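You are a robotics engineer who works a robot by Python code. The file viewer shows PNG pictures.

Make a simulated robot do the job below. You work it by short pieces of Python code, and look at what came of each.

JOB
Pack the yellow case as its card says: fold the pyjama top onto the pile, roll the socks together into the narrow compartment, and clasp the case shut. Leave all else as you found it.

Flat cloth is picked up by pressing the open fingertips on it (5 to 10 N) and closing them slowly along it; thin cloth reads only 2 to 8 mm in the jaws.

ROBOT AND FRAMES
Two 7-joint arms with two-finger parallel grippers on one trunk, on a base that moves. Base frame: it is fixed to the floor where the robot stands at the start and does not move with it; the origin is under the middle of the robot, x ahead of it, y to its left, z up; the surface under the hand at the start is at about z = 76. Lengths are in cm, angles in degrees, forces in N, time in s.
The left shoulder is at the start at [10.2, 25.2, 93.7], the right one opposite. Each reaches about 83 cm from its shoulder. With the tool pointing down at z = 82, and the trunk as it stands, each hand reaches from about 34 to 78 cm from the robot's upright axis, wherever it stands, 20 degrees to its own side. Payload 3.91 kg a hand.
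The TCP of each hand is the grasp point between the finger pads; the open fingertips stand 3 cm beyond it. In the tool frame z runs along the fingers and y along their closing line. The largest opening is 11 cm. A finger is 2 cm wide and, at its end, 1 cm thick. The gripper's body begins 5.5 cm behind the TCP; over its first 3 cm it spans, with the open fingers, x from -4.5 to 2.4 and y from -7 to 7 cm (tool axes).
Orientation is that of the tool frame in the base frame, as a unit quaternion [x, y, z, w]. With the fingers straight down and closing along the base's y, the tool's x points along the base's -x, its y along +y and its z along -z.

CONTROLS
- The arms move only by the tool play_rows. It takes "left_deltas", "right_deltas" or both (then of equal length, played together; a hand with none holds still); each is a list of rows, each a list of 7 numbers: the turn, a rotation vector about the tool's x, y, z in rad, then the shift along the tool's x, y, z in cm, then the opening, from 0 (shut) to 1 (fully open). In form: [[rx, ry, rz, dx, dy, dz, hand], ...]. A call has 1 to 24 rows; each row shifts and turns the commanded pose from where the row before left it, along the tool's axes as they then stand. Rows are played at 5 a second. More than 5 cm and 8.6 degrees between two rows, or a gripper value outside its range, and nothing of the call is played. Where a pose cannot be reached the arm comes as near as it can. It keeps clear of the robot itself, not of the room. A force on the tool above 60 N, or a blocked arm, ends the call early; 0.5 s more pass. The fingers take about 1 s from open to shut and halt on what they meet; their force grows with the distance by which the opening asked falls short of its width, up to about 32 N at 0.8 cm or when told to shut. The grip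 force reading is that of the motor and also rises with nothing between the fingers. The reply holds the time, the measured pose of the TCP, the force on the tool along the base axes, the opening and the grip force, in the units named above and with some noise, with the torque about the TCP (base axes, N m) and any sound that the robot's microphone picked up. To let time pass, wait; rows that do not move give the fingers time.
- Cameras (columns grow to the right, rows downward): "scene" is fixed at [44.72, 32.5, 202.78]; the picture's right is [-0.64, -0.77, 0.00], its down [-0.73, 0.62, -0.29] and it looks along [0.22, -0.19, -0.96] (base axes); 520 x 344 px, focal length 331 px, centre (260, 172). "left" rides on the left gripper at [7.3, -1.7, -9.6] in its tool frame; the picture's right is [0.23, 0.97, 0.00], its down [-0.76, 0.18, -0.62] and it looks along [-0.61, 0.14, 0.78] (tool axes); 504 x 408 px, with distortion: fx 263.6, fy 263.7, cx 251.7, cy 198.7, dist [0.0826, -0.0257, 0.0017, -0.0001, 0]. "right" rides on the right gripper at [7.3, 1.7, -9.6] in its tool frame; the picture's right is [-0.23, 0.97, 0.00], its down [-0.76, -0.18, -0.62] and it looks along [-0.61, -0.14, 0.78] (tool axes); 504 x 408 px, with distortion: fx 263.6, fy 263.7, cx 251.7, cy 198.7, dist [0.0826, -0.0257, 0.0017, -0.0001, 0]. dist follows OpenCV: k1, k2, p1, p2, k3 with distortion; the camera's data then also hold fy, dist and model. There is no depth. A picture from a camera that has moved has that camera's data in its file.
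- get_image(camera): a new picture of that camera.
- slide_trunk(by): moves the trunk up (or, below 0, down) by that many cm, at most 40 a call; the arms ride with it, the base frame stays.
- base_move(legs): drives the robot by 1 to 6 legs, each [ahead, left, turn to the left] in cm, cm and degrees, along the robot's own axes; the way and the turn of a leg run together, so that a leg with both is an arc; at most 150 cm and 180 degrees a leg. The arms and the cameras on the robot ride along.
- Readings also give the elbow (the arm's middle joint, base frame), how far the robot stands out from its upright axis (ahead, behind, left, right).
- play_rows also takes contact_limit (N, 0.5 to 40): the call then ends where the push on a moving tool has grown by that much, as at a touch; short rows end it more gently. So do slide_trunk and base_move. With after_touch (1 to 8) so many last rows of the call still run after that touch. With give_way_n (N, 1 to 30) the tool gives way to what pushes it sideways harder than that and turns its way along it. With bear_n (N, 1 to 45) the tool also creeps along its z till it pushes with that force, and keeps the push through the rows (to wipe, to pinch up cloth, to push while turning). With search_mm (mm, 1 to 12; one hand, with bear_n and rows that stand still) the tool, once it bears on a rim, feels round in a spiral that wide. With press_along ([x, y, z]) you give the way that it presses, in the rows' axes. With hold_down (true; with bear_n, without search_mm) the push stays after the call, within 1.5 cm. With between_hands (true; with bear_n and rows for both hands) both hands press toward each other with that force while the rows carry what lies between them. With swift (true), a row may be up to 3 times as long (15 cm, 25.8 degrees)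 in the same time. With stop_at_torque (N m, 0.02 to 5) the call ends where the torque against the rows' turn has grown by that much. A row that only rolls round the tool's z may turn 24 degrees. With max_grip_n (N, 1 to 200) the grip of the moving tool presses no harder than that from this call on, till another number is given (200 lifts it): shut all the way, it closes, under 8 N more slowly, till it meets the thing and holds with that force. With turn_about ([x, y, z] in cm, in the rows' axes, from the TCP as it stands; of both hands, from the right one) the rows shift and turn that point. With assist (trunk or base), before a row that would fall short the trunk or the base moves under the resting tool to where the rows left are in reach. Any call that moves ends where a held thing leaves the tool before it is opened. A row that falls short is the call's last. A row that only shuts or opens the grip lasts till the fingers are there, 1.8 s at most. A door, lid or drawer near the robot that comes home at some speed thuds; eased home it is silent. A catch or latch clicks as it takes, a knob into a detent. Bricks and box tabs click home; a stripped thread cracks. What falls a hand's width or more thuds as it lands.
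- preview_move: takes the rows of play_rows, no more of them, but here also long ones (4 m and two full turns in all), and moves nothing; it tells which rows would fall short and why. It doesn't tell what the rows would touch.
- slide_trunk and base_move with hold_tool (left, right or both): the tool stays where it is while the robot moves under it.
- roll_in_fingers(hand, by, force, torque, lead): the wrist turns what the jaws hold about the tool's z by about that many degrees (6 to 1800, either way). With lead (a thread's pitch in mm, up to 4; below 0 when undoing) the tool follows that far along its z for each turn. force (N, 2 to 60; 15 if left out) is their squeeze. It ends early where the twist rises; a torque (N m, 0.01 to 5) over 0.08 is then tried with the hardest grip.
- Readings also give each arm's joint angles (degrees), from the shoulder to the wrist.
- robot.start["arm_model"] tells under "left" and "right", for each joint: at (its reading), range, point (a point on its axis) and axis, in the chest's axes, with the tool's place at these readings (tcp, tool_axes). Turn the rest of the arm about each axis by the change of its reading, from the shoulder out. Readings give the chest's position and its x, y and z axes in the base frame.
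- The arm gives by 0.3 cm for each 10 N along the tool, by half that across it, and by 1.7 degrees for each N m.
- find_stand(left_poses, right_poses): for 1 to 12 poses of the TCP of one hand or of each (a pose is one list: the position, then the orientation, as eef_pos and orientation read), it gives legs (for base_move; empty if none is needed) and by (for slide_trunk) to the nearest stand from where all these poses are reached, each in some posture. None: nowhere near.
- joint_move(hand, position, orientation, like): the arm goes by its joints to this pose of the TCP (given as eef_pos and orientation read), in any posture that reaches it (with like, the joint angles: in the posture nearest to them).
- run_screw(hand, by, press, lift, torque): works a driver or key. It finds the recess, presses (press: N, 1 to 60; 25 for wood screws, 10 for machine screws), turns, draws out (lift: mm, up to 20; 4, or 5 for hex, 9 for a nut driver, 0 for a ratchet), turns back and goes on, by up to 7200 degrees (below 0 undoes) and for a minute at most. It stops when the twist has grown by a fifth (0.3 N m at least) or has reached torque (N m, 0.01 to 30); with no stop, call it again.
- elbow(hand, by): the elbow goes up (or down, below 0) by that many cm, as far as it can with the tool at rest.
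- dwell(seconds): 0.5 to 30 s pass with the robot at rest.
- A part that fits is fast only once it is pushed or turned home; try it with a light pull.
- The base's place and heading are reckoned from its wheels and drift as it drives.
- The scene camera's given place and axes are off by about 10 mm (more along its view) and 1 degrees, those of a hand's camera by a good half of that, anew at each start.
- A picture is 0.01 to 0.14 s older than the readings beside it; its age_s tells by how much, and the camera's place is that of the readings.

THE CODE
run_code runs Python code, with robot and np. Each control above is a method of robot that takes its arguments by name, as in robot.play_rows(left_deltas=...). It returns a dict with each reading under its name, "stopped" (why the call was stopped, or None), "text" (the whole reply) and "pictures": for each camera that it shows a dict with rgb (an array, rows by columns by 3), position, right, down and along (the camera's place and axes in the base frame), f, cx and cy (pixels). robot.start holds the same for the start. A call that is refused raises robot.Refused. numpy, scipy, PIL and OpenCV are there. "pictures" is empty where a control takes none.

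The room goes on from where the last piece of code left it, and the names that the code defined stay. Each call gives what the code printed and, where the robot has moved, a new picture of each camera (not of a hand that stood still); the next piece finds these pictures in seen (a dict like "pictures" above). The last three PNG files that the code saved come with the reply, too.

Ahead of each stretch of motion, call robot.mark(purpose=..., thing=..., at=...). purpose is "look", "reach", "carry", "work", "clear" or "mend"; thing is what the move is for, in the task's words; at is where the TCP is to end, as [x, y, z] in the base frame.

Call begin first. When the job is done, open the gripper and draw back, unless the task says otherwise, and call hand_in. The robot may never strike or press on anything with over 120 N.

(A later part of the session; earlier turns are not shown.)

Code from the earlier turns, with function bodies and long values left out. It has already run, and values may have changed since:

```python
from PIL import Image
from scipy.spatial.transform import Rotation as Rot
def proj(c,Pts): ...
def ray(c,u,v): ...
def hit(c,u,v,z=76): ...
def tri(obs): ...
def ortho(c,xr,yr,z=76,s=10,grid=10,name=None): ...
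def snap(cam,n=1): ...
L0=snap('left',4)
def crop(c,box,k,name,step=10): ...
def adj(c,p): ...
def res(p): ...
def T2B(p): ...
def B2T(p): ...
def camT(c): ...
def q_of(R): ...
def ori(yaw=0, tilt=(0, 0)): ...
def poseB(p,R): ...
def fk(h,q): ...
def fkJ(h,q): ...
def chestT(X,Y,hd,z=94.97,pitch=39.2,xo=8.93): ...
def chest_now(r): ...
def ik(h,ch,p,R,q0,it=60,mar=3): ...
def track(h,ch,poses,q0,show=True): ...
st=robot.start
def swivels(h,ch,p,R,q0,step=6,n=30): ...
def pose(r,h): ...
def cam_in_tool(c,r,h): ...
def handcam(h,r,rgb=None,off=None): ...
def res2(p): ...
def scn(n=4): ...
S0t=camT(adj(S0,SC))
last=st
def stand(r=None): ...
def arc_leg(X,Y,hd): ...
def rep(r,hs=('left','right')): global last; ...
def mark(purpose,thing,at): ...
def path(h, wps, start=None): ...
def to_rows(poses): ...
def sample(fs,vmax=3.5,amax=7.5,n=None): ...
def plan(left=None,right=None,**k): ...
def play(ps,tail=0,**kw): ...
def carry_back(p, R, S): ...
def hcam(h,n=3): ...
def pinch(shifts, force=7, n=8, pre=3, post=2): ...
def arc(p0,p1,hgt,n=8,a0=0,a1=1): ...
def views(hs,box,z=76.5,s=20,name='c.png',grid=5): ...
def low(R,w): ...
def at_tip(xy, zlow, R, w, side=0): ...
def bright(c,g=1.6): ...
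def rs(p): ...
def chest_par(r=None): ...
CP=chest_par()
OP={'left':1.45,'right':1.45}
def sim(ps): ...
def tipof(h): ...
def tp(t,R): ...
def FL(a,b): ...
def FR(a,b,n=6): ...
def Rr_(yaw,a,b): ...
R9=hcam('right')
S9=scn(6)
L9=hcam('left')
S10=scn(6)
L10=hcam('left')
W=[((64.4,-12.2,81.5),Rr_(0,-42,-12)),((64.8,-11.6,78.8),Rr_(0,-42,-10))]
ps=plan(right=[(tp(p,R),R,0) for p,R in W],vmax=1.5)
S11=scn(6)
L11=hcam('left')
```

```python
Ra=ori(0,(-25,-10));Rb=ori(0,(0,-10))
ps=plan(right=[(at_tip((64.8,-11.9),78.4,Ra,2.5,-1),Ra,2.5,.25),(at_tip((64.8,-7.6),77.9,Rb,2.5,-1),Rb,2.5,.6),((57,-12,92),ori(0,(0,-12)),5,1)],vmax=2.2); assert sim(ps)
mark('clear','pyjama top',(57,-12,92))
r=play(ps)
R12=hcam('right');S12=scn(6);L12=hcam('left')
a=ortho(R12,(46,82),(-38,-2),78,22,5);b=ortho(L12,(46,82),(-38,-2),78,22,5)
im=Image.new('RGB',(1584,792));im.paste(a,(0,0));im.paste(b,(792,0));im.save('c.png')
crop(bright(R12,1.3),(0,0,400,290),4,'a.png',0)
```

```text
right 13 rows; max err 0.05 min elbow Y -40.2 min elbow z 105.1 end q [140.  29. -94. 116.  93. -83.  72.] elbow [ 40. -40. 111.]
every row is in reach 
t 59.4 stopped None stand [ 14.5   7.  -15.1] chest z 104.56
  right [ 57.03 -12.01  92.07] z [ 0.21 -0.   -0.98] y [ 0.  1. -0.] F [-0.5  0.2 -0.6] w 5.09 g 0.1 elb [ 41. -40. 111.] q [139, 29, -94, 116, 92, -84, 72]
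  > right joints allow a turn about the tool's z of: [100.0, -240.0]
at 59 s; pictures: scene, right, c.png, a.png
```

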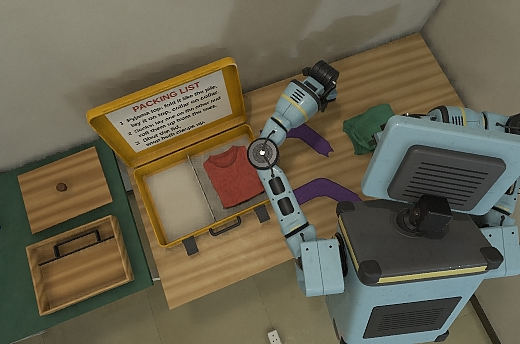

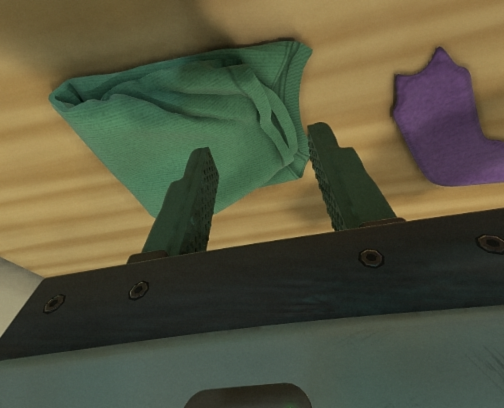

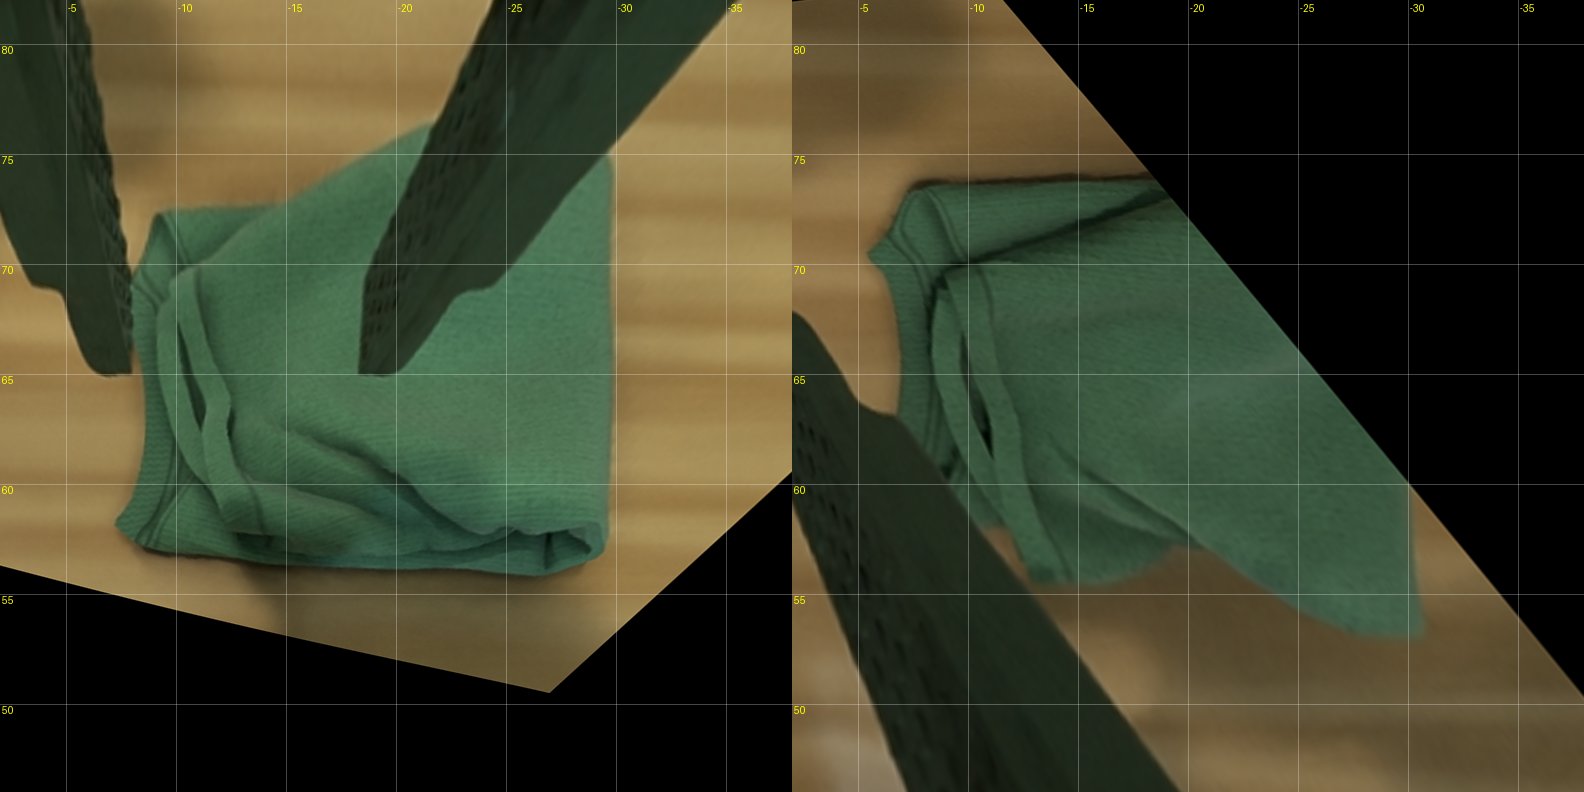

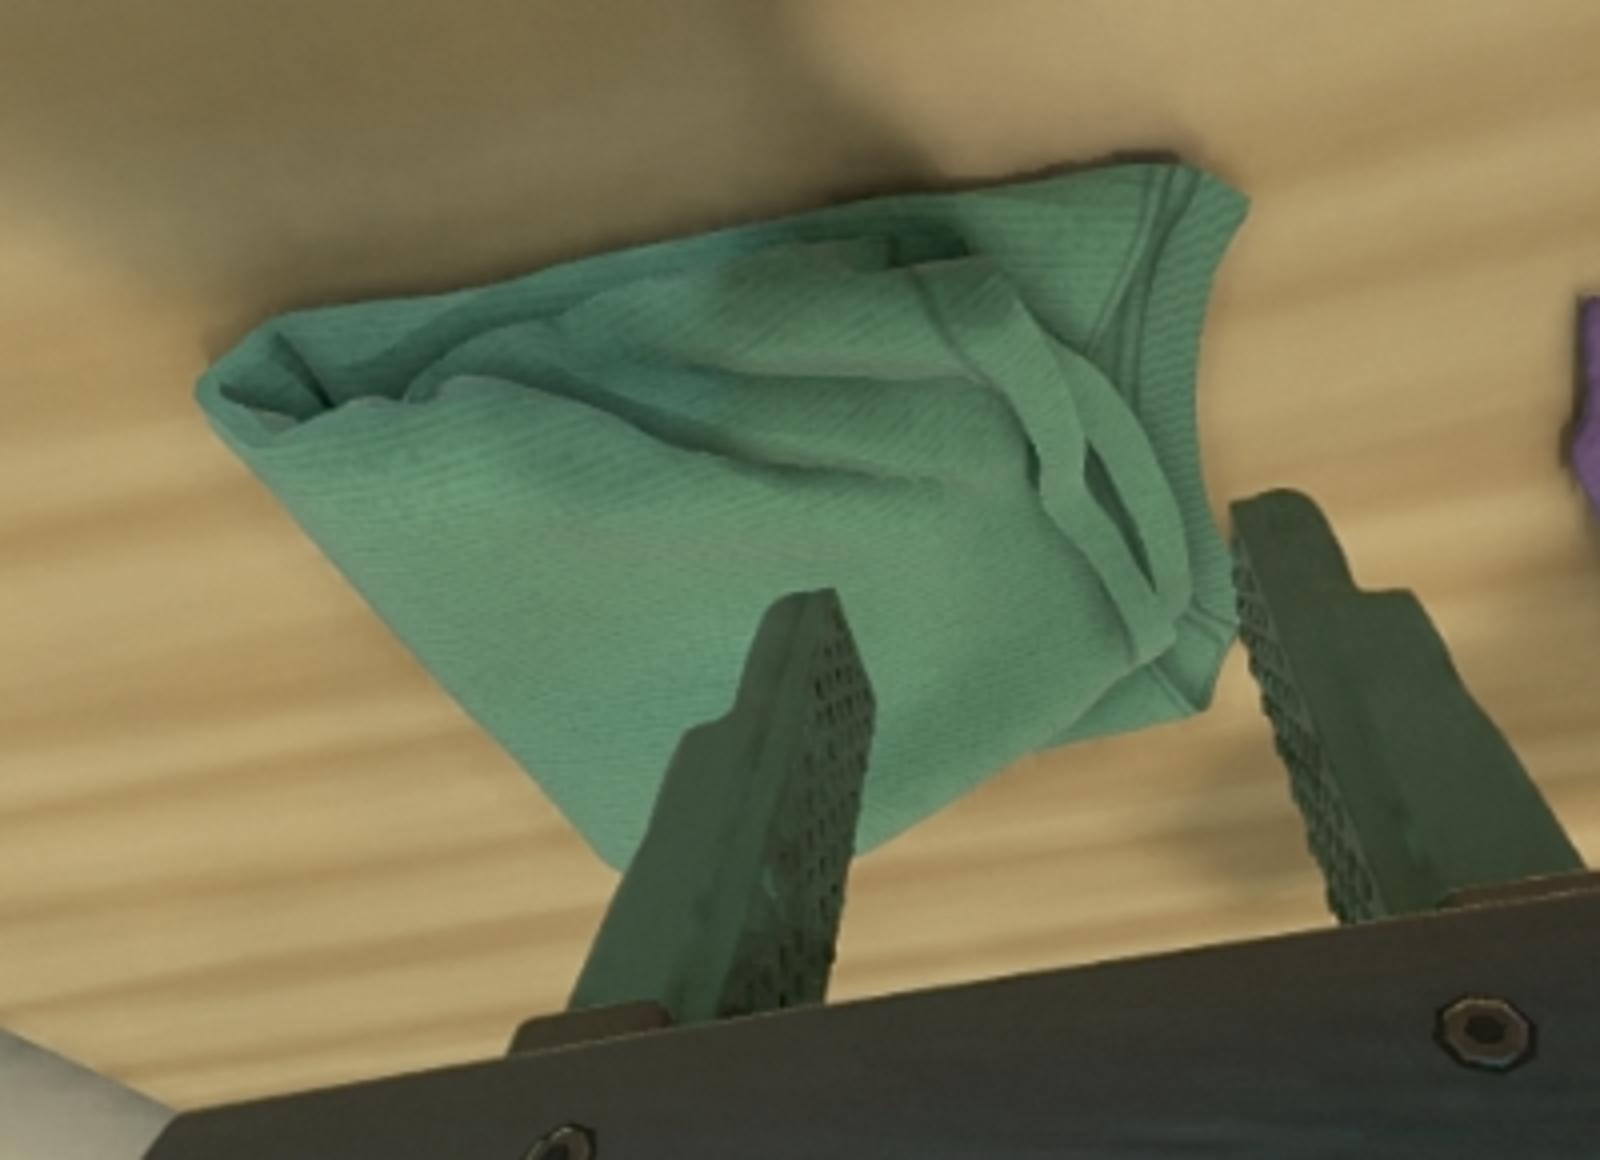

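```python
crop(bright(R12,1.3),(180,20,340,200),8,'a.png')
crop(bright(L12,1.4),(330,100,504,280),8,'b.png')
```

```text
at 59 s; pictures: a.png, b.png
```

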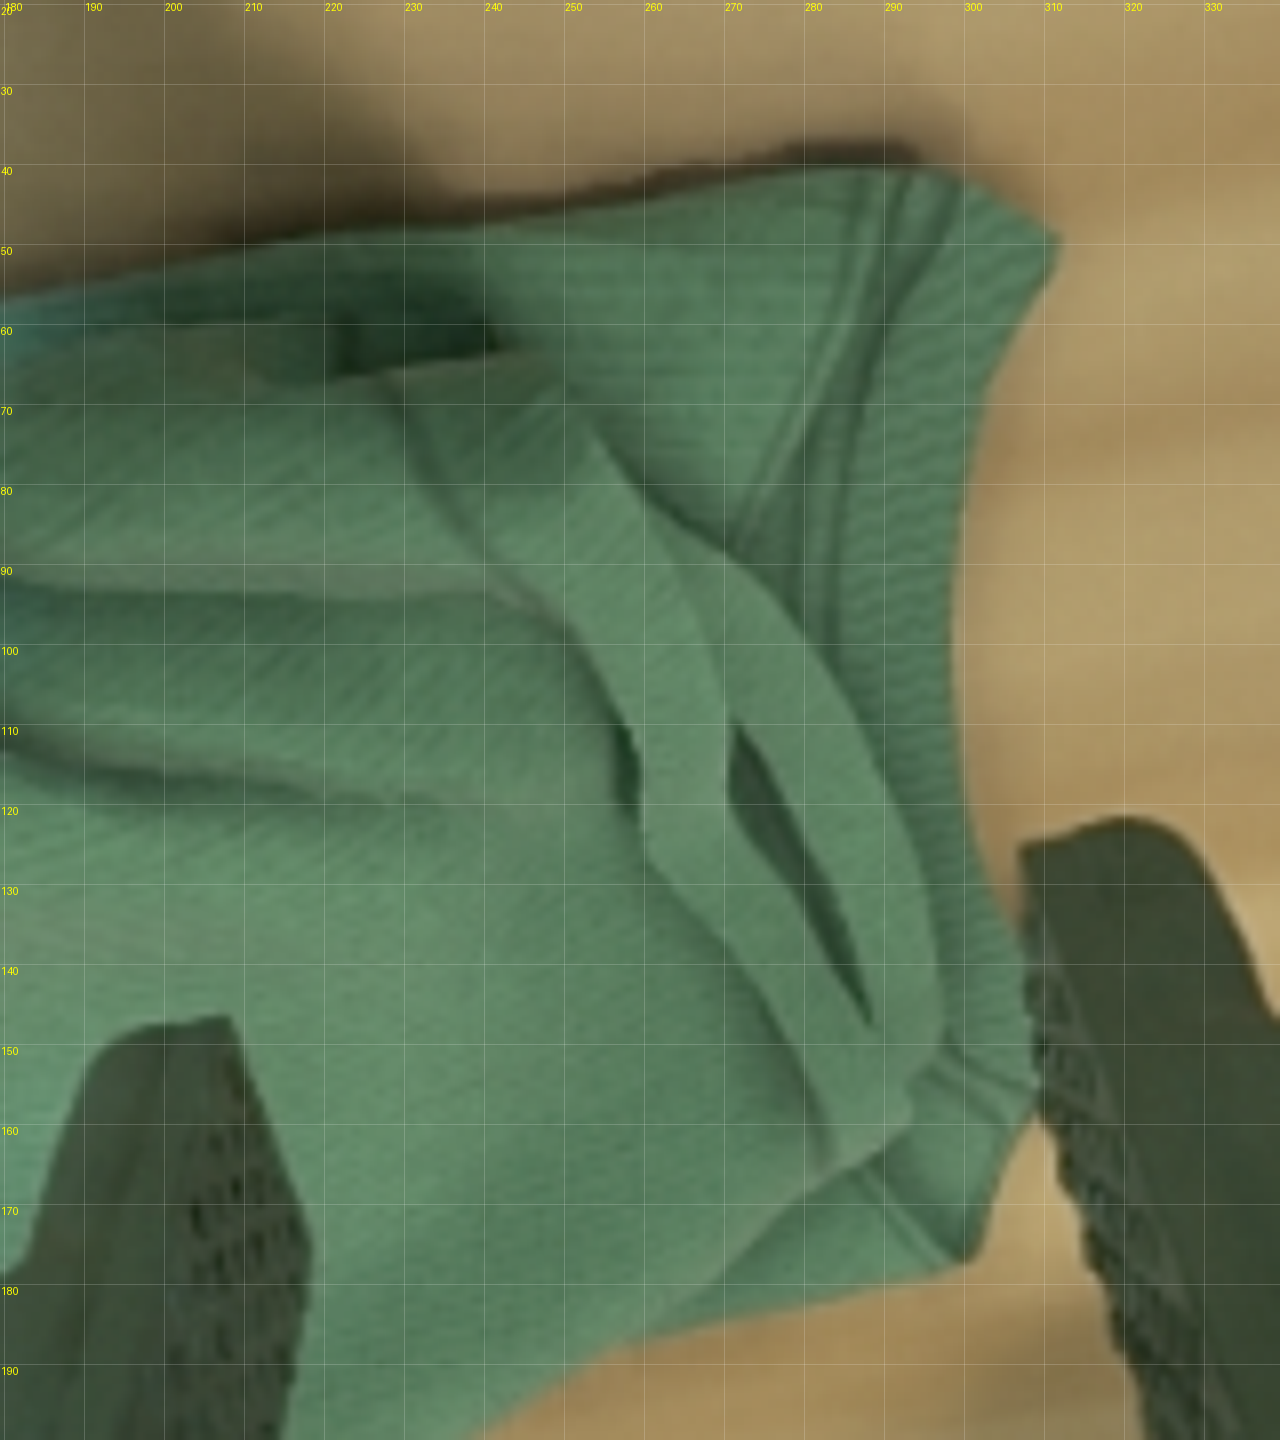

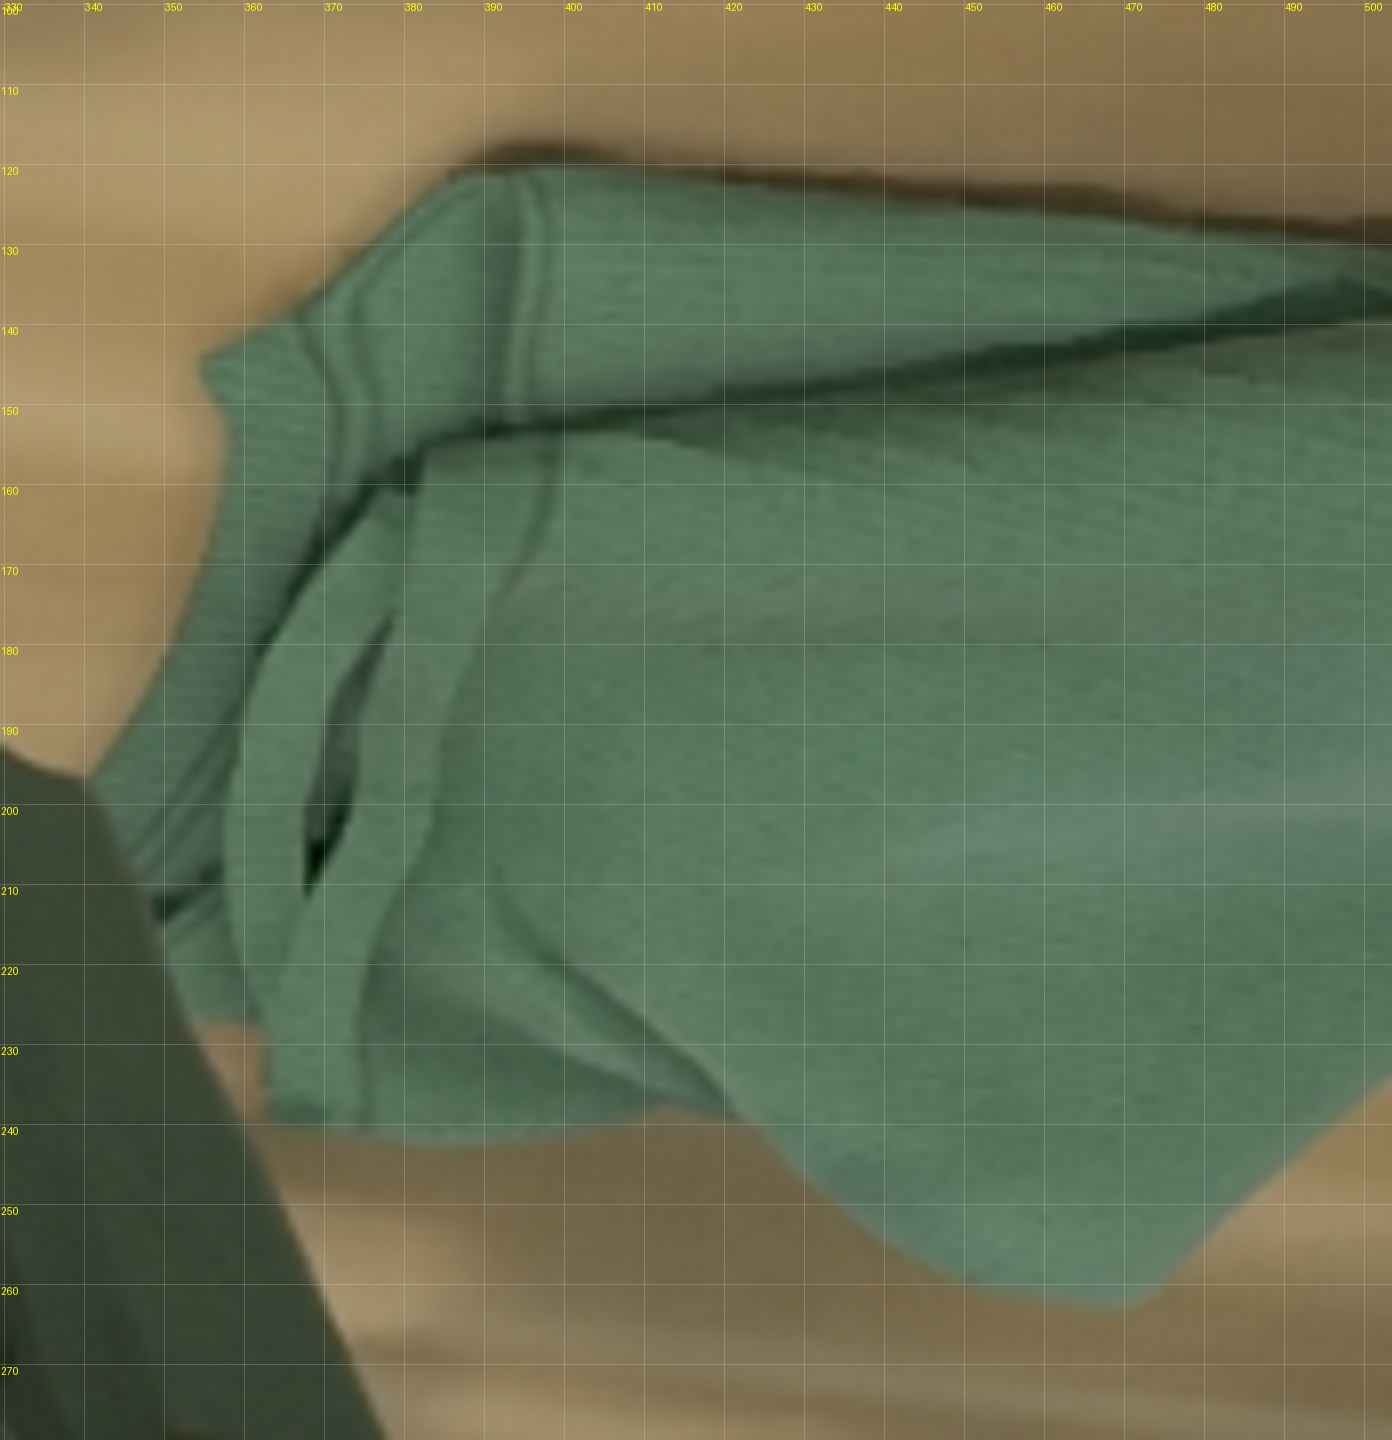

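```python
for nm,a,b in[('slit near',(271,109),(368,211)),('slit far',(289,148),(378,177)),('hem far',(292,161),(382,156)),('hem near',(250,68),(363,240)),('sh far',(301,177),(390,121))]:
    p,e=tri([(R12,*a),(L12,*b)]); print(nm,p.round(1),np.round(e,2),'R',hit(R12,*a,p[2]).round(1),'L',hit(L12,*b,p[2]).round(1))
print('collar near R',hit(R12,312,49.5,76.6),'neck R',hit(R12,298.5,100,76.6),'collar far L',hit(L12,354.5,144.5,76.6),'neck L',hit(L12,355,168,76.6))
L0t=handcam('left',st,L0['rgb'])
for nm,a,b in [('pile near right',(264.5,188),(252,227)),('pile near left',(223.5,206),(338,260)),('clasp tip r',(269.8,218.3),(313,191)),('clasp tip l',(260.5,222.5),(336,202)),('clasp hinge r',(263.5,204),(290,217)),('rim corner',(277,195.5),(243,222)),('clasp2 r',(198,251),(457,257)),('clasp2 l',(188,255.3),(474,267)),('divider front',(215,221),(365,268))]:
    p,e=tri([(S0t,*a),(L0t,*b)]); print(nm,p.round(1),np.round(e,2))
for nm,uv in dict(colL=(208.7,155.7),colR=(233,145),shL=(202.5,163.5),shR=(244,145.5),nearL=(223.5,206.5),nearR=(264.8,188)).items(): print(nm,hit(S0t,*uv,80).round(1))
ortho(S0t,(40,92),(20,82),84.5,22,5,'a.png')
```

```text
slit near [ 61.9 -10.9  78.6] [0.24 0.24] R [ 62.  -11.1  78.6] L [ 61.8 -10.6  78.6]
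slit far [67.  -9.8 78.3] [0.25 0.25] R [ 67.2 -10.   78.3] L [67.  -9.5 78.3]
hem far [69.4 -9.5 77.7] [0.43 0.43] R [69.7 -9.9 77.7] L [69.3 -9.  77.7]
hem near [ 57.5 -11.9  79.6] [0.24 0.24] R [ 57.6 -12.1  79.6] L [ 57.4 -11.6  79.6]
sh far [73.1 -8.7 77. ] [0.41 0.41] R [73.4 -9.  77. ] L [73.  -8.2 77. ]
collar near R [58.78052937 -6.97298746 76.6       ] neck R [62.98445641 -8.41083299 76.6       ] collar far L [69.7009917  -6.10485358 76.6       ] neck L [66.67155776 -7.46308201 76.6       ]
pile near right [57.8 31.6 79.6] [0.07 0.07]
pile near left [57.  48.7 79.6] [0.22 0.22]
clasp tip r [46.2 34.3 81.4] [0.03 0.03]
clasp tip l [46.  38.  81.5] [0.01 0.01]
clasp hinge r [51.9 34.5 81.2] [0.13 0.13]
rim corner [53.1 28.3 84.2] [0.74 0.74]
clasp2 r [45.  62.7 80.8] [0.05 0.05]
clasp2 l [44.9 66.4 81.2] [0.09 0.09]
divider front [53.8 52.9 81. ] [1.06 1.06]
colL [77.9 47.  80. ]
colR [78.6 36.6 80. ]
shL [75.8 50.4 80. ]
shR [76.7 32.7 80. ]
nearL [56.9 48.6 80. ]
nearR [57.7 31.5 80. ]
at 59 s; pictures: a.png
```

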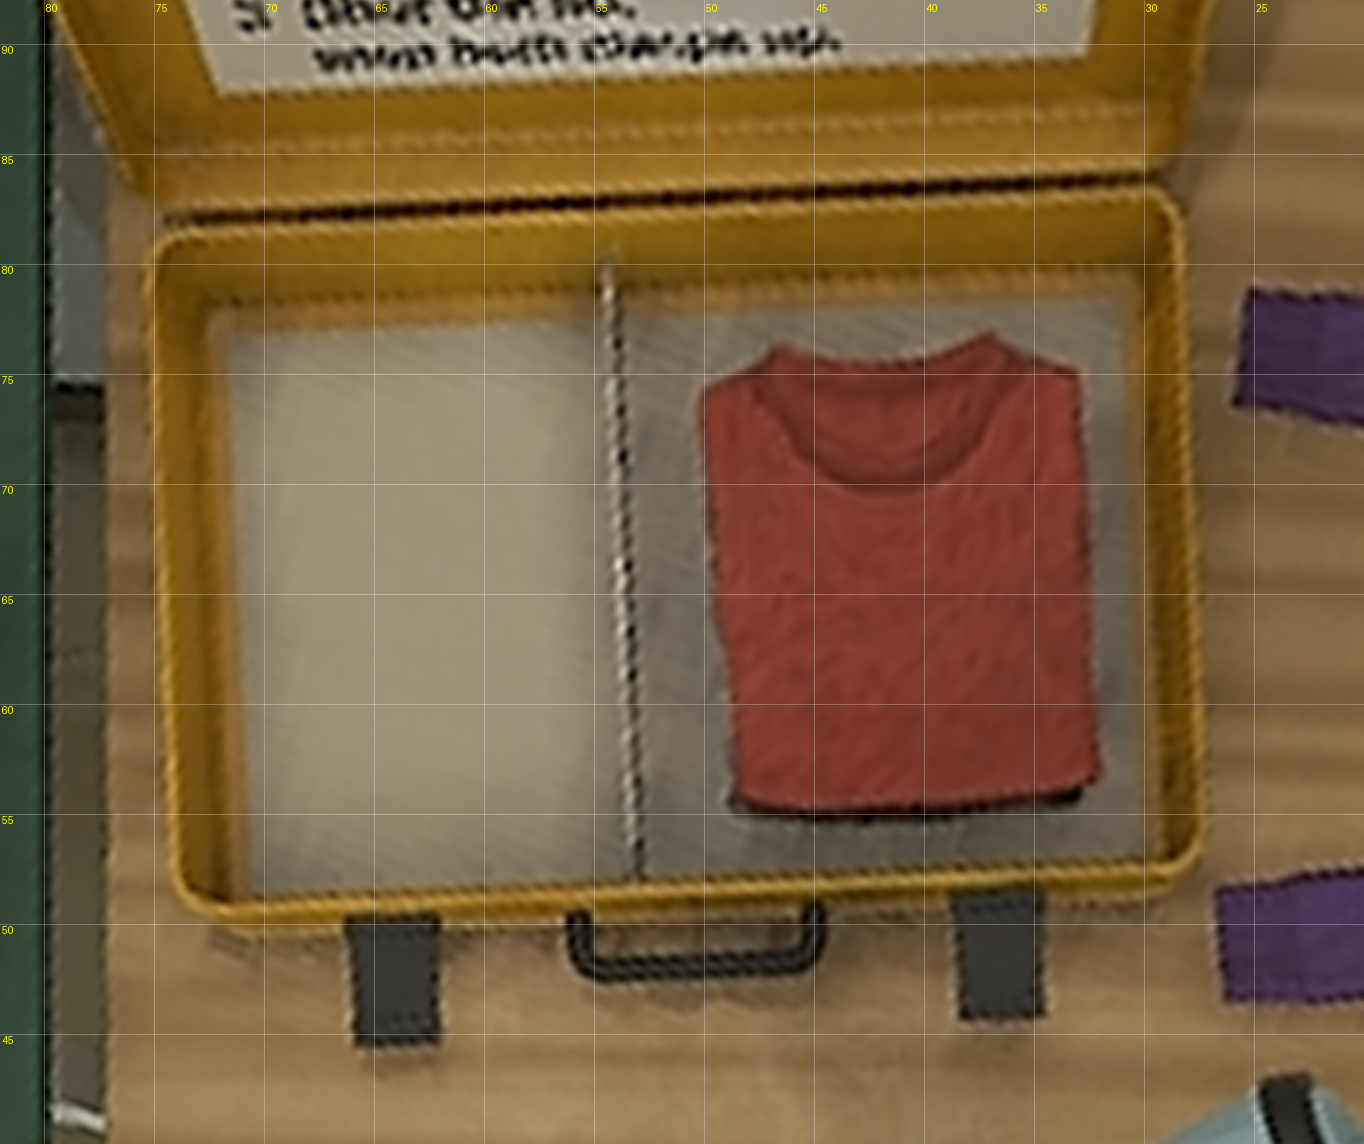

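```python
def RX(a): return Rot.from_euler('x',a,degrees=True)
def RY(a): return Rot.from_euler('y',a,degrees=True)
def RZ(a): return Rot.from_euler('z',a,degrees=True)
def gR(h,th,phi): return RX(-th)*RY(phi)*ori(180 if h=='left' else 0)
INS={'left':1,'right':-1}   # tool-y side of the inner (-Y) finger
G={'left':dict(X=68.9,Yi=-12.1,w=6.3,phi=8,h=1.25),'right':dict(X=59.2,Yi=-14.3,w=7.8,phi=-12,h=1.35)}
def gpose(h,zlow,w=None,hh=None,Yi=None):
    g=G[h]; w=g['w'] if w is None else w; hh=hh or g['h']
    th=min(16,np.degrees(np.arcsin(min(1,hh/(w+.8))))); R=gR(h,th,g['phi'])
    return at_tip((g['X'],g['Yi'] if Yi is None else Yi),zlow,R,w,INS[h]),R,w
a=gpose('left',80.5);b=gpose('right',81);print(a[0],b[0])
ps=plan(left=[((73,-5,89),a[1],a[2],.55),(*a,1)],right=[((57.5,-10.5,88),b[1],b[2],.55),(*b,1)],vmax=2.8); sim(ps)
ps2=plan(left=[((73,-5,89),a[1],a[2],.4),(*a,.7),(*gpose('left',76.2),1)],right=[((57.5,-10.5,88),b[1],b[2],.4),(*b,.7),(*gpose('right',76.2),1)],vmax=2.8); sim(ps2)
```

```text
[69.3175193  -8.4761738  84.24997232] [58.57626493 -9.98771176 84.83092052]
left 7 rows; max err 0.00 min elbow Y 23.8 min elbow z 100.6 end q [118.  11. -82.  72. -87.  87.  75.] elbow [ 61.  24. 101.]
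right 7 rows; max err 0.03 min elbow Y -40.1 min elbow z 109.0 end q [ 135.   19. -102.  112.   83.  -84.   77.] elbow [ 44. -36. 109.]
every row is in reach 
left 9 rows; max err 0.05 min elbow Y 23.8 min elbow z 98.4 end q [115.  11. -84.  71. -90.  83.  74.] elbow [61. 24. 98.]
right 9 rows; max err 0.03 min elbow Y -40.1 min elbow z 106.3 end q [ 130.   18. -106.  111.   77.  -81.   79.] elbow [ 45. -35. 106.]
every row is in reach
at 59 s; pictures: scene
```

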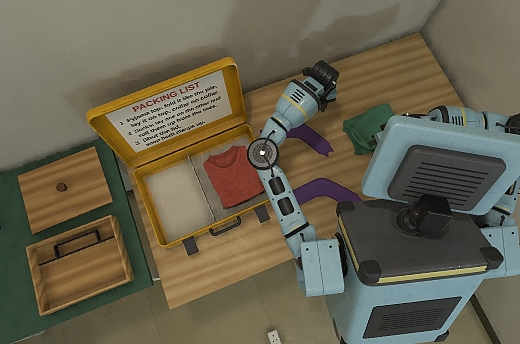

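```python
def pair(C,psi,th,half=4.85,phi=(8,-12)):
    o={}
    for h,sg,ph in(('left',1,phi[0]),('right',-1,phi[1])):
        R=RZ(psi)*gR(h,th,ph); o[h]=(tp(np.array(C,float)+RZ(psi).apply([sg*half,0,0]),R),R)
    return o
qs={'left':[115,11,-84,71,-90,83,74],'right':[130,18,-106,111,77,-81,79]}
for ch,C,psi,th in[(chest_now(last),(64,-12,77),0,16),(chest_now(last),(64,-16,88),0,16),(chest_now(last),(64,-20,98),0,12),(chest_now(last),(63,-12,102),25,14),(chest_now(last),(61,0,105),50,18),(chest_now(last),(58,8,106),66,20),
      (chestT(17,19,12,**CP),(59,41,106),93.6,20),(chestT(17,19,12,**CP),(60,41,98),93.6,16),(chestT(17,19,12,**CP),(73,41.3,83),93.6,10),(chestT(17,19,12,**CP),(79,41.6,82),93.6,10)]:
    o=pair(C,psi,th)
    for h in o:
        q,e,pts=ik(h,ch,*o[h],qs[h],200); qs[h]=q; print(h[0],C,psi,'err %.1f'%e,q.round(0),pts[3].round(0),pts[5].round(0))
mark('reach','pyjama top',gpose('right',76.3)[0])
r=play(ps)
cs=views(['left','right'],((52,78),(-22,0)),76.8,32)
```

```text
l (64, -12, 77) 0 err 0.0 [113.   9. -82.  69. -90.  79.  72.] [61. 23. 98.] [72. -6. 98.]
r (64, -12, 77) 0 err 0.0 [ 132.   16. -108.  110.   77.  -85.   79.] [ 45. -34. 107.] [55. -6. 98.]
l (64, -16, 88) 0 err 0.0 [123.   1. -78.  59. -84.  87.  73.] [ 60.  18. 104.] [ 72. -10. 109.]
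r (64, -16, 88) 0 err 0.0 [ 143.   24. -101.  113.   88.  -92.   70.] [ 42. -38. 113.] [ 55. -10. 109.]
l (64, -20, 98) 0 err 0.2 [140. -19. -90.  22. -66.  96.  59.] [ 53.   8. 112.] [ 72. -15. 119.]
r (64, -20, 98) 0 err 0.0 [150.  32. -94. 109.  98. -97.  59.] [ 37. -41. 117.] [ 55. -16. 119.]
l (63, -12, 102) 25 err 0.0 [147.  12. -90.  73. -65.  86. 103.] [ 59.  25. 116.] [ 68.  -4. 123.]
r (63, -12, 102) 25 err 0.0 [153.  27. -88. 108. 101. -96.  40.] [ 38. -39. 118.] [ 52. -11. 123.]
l (61, 0, 105) 50 err 0.0 [156.  37. -91. 106. -67.  82. 135.] [ 56.  40. 119.] [ 61.  10. 126.]
r (61, 0, 105) 50 err 0.0 [154.  15. -83. 105. 101. -94.  25.] [ 41. -32. 121.] [ 50.  -3. 125.]
l (58, 8, 106) 66 err 0.0 [165.  51. -91. 122. -66.  86. 153.] [ 52.  48. 118.] [ 54.  18. 126.]
r (58, 8, 106) 66 err 0.0 [155.   7. -79. 102. 101. -91.  16.] [ 43. -28. 121.] [ 47.   2. 126.]
l (59, 41, 106) 93.6 err 0.0 [162.  49. -93. 116. -69.  86. 149.] [ 33.  72. 118.] [ 51.  48. 126.]
r (59, 41, 106) 93.6 err 0.0 [153.   6. -80.  96.  99. -90.   9.] [ 58.   1. 120.] [ 52.  31. 126.]
l (60, 41, 98) 93.6 err 0.0 [155.  50. -98. 119. -75.  80. 150.] [ 35.  73. 115.] [ 54.  49. 119.]
r (60, 41, 98) 93.6 err 0.0 [146.   8. -86. 100.  94. -85.  11.] [ 61.   1. 116.] [ 55.  31. 119.]
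l (73, 41.3, 83) 93.6 err 0.0 [ 136.   34. -105.   91.  -82.   69.  136.] [ 44.  67. 109.] [ 69.  49. 104.]
r (73, 41.3, 83) 93.6 err 0.0 [128.   7. -95.  78.  88. -73. -11.] [ 63.   2. 106.] [ 70.  32. 104.]
l (79, 41.6, 82) 93.6 err 0.0 [ 132.   26. -104.   72.  -79.   69.  126.] [ 47.  63. 107.] [ 75.  49. 103.]
r (79, 41.6, 82) 93.6 err 0.0 [126.   3. -94.  61.  90. -72. -24.] [ 62.   4. 104.] [ 76.  32. 103.]
t 61.4 stopped None stand [ 14.5   7.  -15.1] chest z 104.45
  left [69.32 -8.54 84.3 ] z [-0.14 -0.18 -0.97] y [ 0.   -0.98  0.18] F [0.3 0.5 0.1] w 6.37 g 0.0 elb [ 61.  24. 100.] q [118, 11, -82, 72, -88, 87, 75]
  right [ 58.55 -10.02  84.77] z [ 0.21 -0.16 -0.97] y [ 0.    0.99 -0.16] F [-0.2 -0.1 -0.4] w 7.81 g 0.1 elb [ 44. -36. 109.] q [135, 19, -102, 112, 83, -84, 77]
  > left joints allow a turn about the tool's z of: [240.0, -100.0]
  > right joints allow a turn about the tool's z of: [100.0, -250.0]
at 61 s; pictures: scene, right, left, c.png
```

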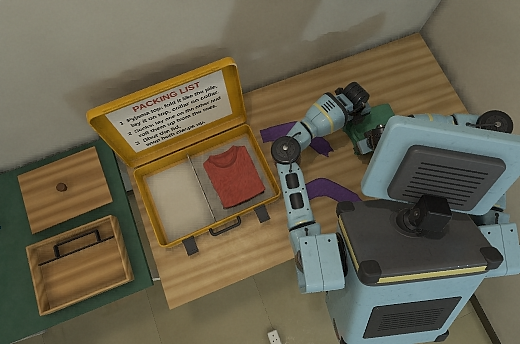

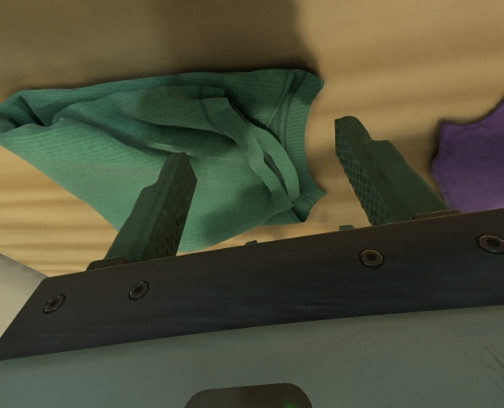

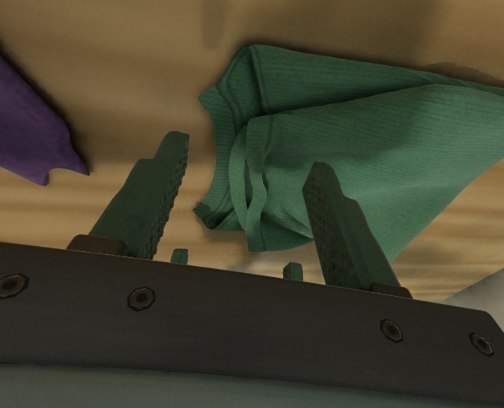

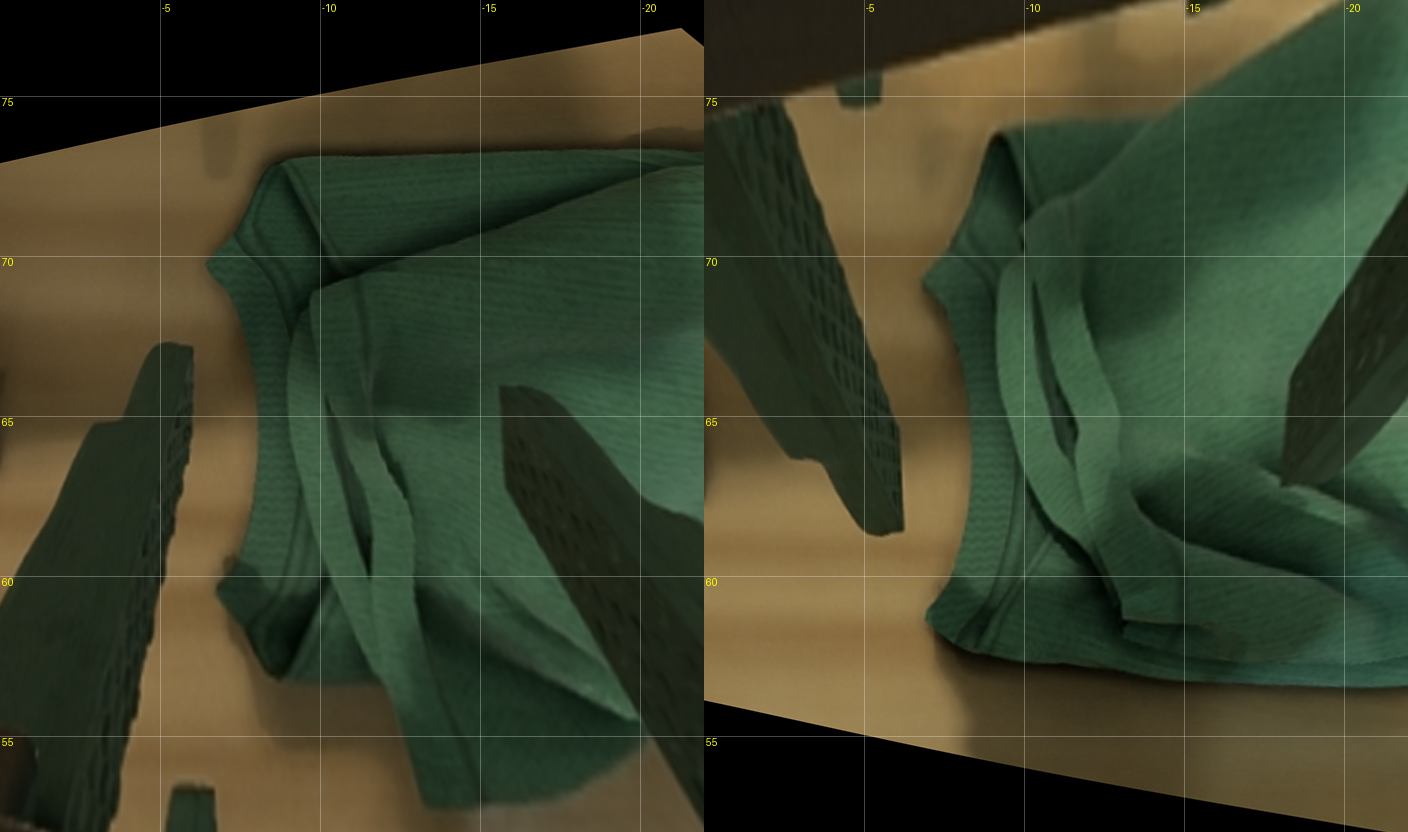

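```python
G['right'].update(Yi=-14.3,w=8.0); G['left'].update(Yi=-12.2,w=6.5,X=68.8)
ps=plan(left=[(*gpose('left',76.6),1)],right=[(*gpose('right',76.6),1)],vmax=1.5); assert sim(ps)
r=play(ps); T0={h:B2T(last[h+'_ft_torque']) for h in OP}; F0={h:B2T(last[h+'_contact_force']) for h in OP}
r=robot.play_rows(**{h+'_deltas':[[0]*6+[OP[h]/11]]*4 for h in OP},bear_n=6); rep(r)
for h in OP:
    p,R=pose(last,h); F=B2T(last[h+'_contact_force']);T=B2T(last[h+'_ft_torque'])
    print(h,'zlow',p[2]+low(R,OP[h]),'T0',T0[h].round(3),'T',T.round(3),'F0',F0[h].round(1),'lever Y cm',(100*(T[0]-3e-2*F[1])/F[2]).round(2),'outer',R.apply([0,-INS[h]*(OP[h]/2+.8),3]).round(1),'inner',R.apply([0,INS[h]*(OP[h]/2),3]).round(1))
```

```text
left 3 rows; max err 0.02 min elbow Y 23.7 min elbow z 98.5 end q [115.  11. -83.  71. -90.  84.  74.] elbow [61. 24. 98.]
right 3 rows; max err 0.03 min elbow Y -35.6 min elbow z 106.5 end q [ 131.   18. -105.  111.   78.  -81.   78.] elbow [ 45. -35. 107.]
every row is in reach 
t 62.6 stopped None stand [ 14.5   7.  -15.1] chest z 104.38
  left [69.27 -8.55 80.37] z [-0.14 -0.17 -0.98] y [ 0.   -0.99  0.17] F [0.3 0.7 0.5] w 6.37 g 0.0 elb [61. 24. 98.] q [115, 10, -83, 71, -90, 85, 74]
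  right [58.56 -9.88 80.5 ] z [ 0.21 -0.15 -0.97] y [-0.    0.99 -0.15] F [-0.2  0.  -0.3] w 8.1 g 0.1 elb [ 45. -35. 107.] q [131, 18, -106, 111, 78, -81, 78]
  > left joints allow a turn about the tool's z of: [240.0, -100.0]
  > right joints allow a turn about the tool's z of: [110.0, -250.0]
t 63.6 stopped None stand [ 14.5   7.  -15.1] chest z 104.39
  left [69.14 -8.54 79.91] z [-0.14 -0.16 -0.98] y [-0.   -0.99  0.16] F [0.8 1.8 5.8] w 6.37 g 0.4 elb [61. 23. 98.] q [115, 10, -84, 71, -90, 84, 74]
  right [58.57 -9.91 80.26] z [ 0.21 -0.14 -0.97] y [-0.    0.99 -0.15] F [-2.5 -1.5  6. ] w 8.06 g 0.0 elb [ 45. -35. 106.] q [131, 18, -106, 111, 78, -81, 78]
  > left joints allow a turn about the tool's z of: [240.0, -90.0]
  > right joints allow a turn about the tool's z of: [110.0, -250.0]
left zlow 76.18902840167367 T0 [-0.091  0.024  0.01 ] T [ 0.189 -0.066  0.   ] F0 [0.3 0.7 0.5] lever Y cm 2.31 outer [-0.4  3.5 -3.6] inner [-0.4 -3.7 -2.4]
right zlow 76.45803417556301 T0 [-0.014 -0.057  0.01 ] T [ 0.202 -0.01   0.1  ] F0 [-0.2  0.  -0.3] lever Y cm 4.13 outer [ 0.6  4.3 -3.6] inner [ 0.6 -4.4 -2.3]
at 64 s; pictures: scene, right, left
```

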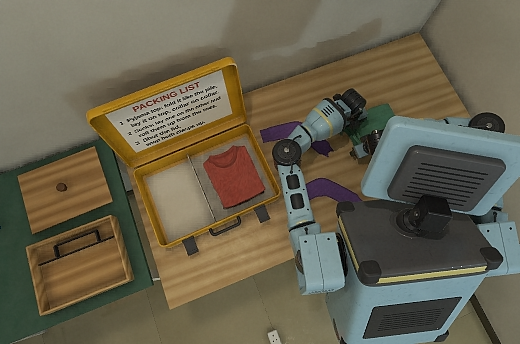

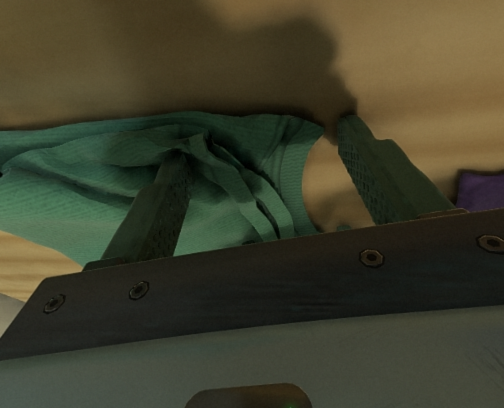

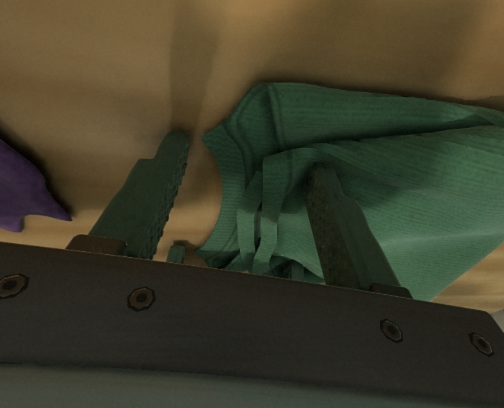

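```python
ps={}
n=11
for h in OP:
    p,R=pose(last,h); zl=p[2]+low(R,OP[h]); g=G[h]; seq=[]
    for i in range(n+1):
        s=i/n; w=g['w']*(1-s); we=max(w,1.0)
        pp,RR,_=gpose(h,zl,we,g['h']-.3*min(1,2*s),g['Yi']+.4*s); seq.append((pp,RR,w))
    ps[h]=seq
print(np.round(to_rows(ps['right']),3))
mark('reach','pyjama top',ps['right'][-1][0])
r=play(ps,tail=3,bear_n=6)
a=crop(bright(hcam('right'),1.4),(60,20,400,260),3,None,0);b=crop(bright(hcam('left'),1.4),(120,20,460,260),3,None,0)
im=Image.new('RGB',(1020,1440));im.paste(a,(0,0));im.paste(b,(0,720));im.save('c.png')
```

```text
[[ 0.007  0.    -0.001  0.016 -0.298  0.073  0.661]
 [ 0.008  0.    -0.002  0.016 -0.294  0.075  0.595]
 [ 0.01  -0.    -0.002  0.016 -0.288  0.077  0.529]
 [ 0.013  0.    -0.003  0.017 -0.28   0.079  0.463]
 [ 0.016  0.    -0.004  0.018 -0.268  0.083  0.397]
 [ 0.028 -0.    -0.006  0.015 -0.238  0.072  0.331]
 [ 0.039  0.    -0.008  0.017 -0.204  0.079  0.264]
 [ 0.     0.     0.     0.038 -0.273  0.179  0.198]
 [ 0.     0.     0.     0.038 -0.273  0.179  0.132]
 [ 0.     0.     0.     0.023 -0.158  0.108  0.066]
 [ 0.     0.     0.    -0.002  0.035 -0.01   0.   ]]
t 71.4 stopped None stand [ 14.5   7.  -15.1] chest z 104.39
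  left [ 69.08 -10.6   79.7 ] z [-0.14 -0.28 -0.95] y [ 0.   -0.96  0.28] F [0.2 0.7 5.6] w 0.74 g 8.0 elb [61. 24. 97.] q [113, 10, -82, 71, -90, 79, 73]
  right [ 58.63 -12.52  80.09] z [ 0.21 -0.27 -0.94] y [-0.01  0.96 -0.28] F [0.2 1.  6.5] w 0.77 g 25.6 elb [ 45. -35. 107.] q [132, 18, -108, 111, 76, -85, 77]
  > left joints allow a turn about the tool's z of: [240.0, -100.0]
  > right joints allow a turn about the tool's z of: [110.0, -250.0]
at 71 s; pictures: scene, right, left, c.png
```

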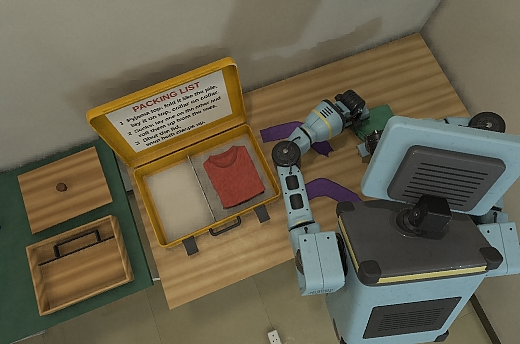

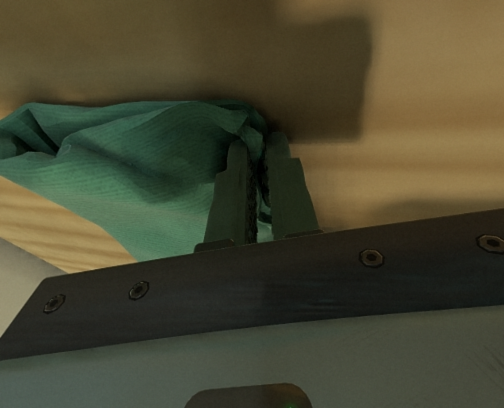

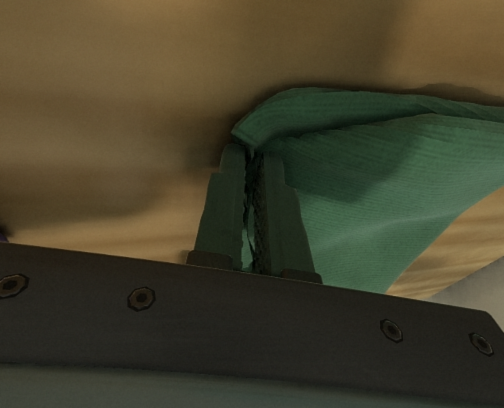

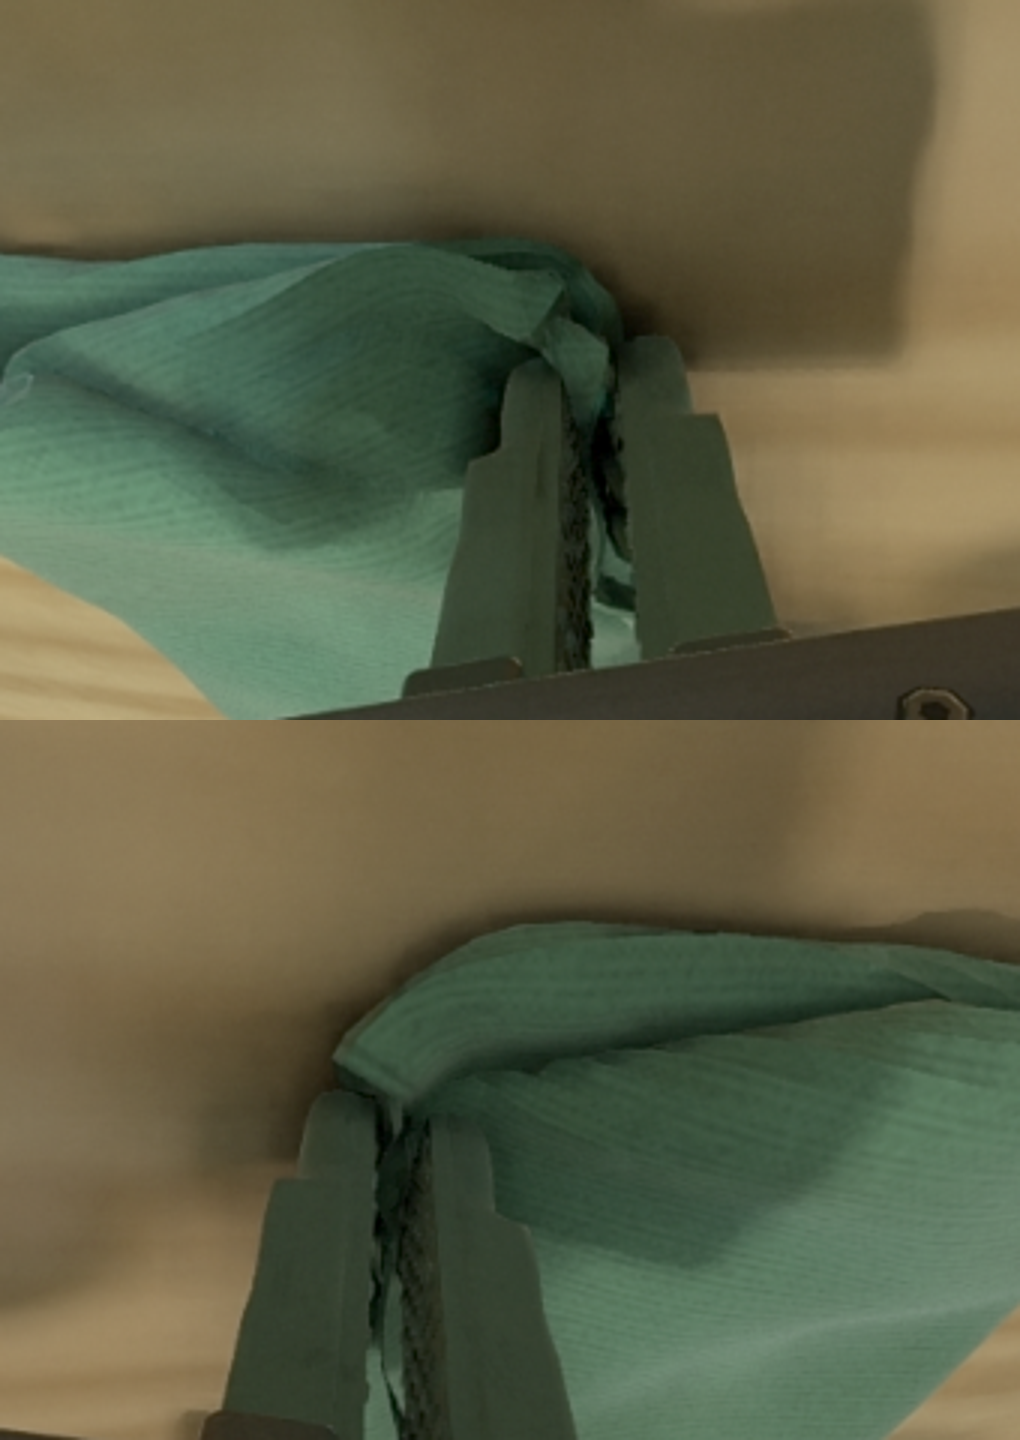

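```python
tL=tipof('left');tR=tipof('right');print(tL,tR)
def pairw(C,psi,th,dy=0,dz=0,half=4.75,w=0):
    o={}
    for h,sg,ph in(('left',1,8),('right',-1,-12)):
        R=RZ(psi)*gR(h,th,ph); t=np.array(C,float)+RZ(psi).apply([sg*half,sg*dy/2,0])+[0,0,sg*dz/2]; o[h]=(tp(t,R),R,w)
    return o
def pplan(L,**k): return plan(left=[o['left'] for o in L],right=[o['right'] for o in L],**k)
L=[pairw((64,-13.5,82),0,16,1.7,.5),pairw((63.8,-17,89),0,14,1,1.3),pairw((63,-19,96),5,13,.3,1.7)]
ps=pplan(L,vmax=2.0); assert sim(ps)
mark('carry','pyjama top',(72,41,85))
r=play(ps)
a=crop(bright(hcam('right'),1.4),(0,0,504,300),2,None,0);b=crop(bright(hcam('left'),1.4),(0,0,504,300),2,None,0)
im=Image.new('RGB',(1008,1200));im.paste(a,(0,0));im.paste(b,(0,600));im.save('c.png')
crop(bright(scn(),1.3),(300,60,450,170),7,'b.png',0)
```

```text
[ 68.66035912 -11.43622157  76.85121635] [ 59.25375657 -13.32911253  77.26982539]
left 11 rows; max err 0.05 min elbow Y 13.3 min elbow z 97.1 end q [134.  -9. -75.  45. -82.  96.  76.] elbow [ 57.  13. 109.]
right 11 rows; max err 0.05 min elbow Y -41.6 min elbow z 107.1 end q [148.  33. -95. 113.  95. -94.  57.] elbow [ 37. -42. 115.]
every row is in reach 
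t 74.1 stopped None stand [ 14.5   7.  -15.1] chest z 104.49
  left [ 68.11 -17.92  99.36] z [-0.11 -0.23 -0.97] y [ 0.08 -0.97  0.22] F [-0.2  0.2  0. ] w 0.61 g 3.1 elb [ 57.  13. 109.] q [133, -9, -75, 45, -82, 96, 76]
  right [ 57.59 -19.05  97.72] z [ 0.23 -0.2  -0.95] y [-0.08  0.97 -0.22] F [ 0.   0.  -0.5] w 0.74 g 24.9 elb [ 37. -42. 115.] q [148, 33, -95, 114, 95, -94, 58]
  > left joints allow a turn about the tool's z of: [240.0, -100.0]
  > right joints allow a turn about the tool's z of: [110.0, -230.0]
at 75 s; pictures: scene, right, left, c.png, b.png
```

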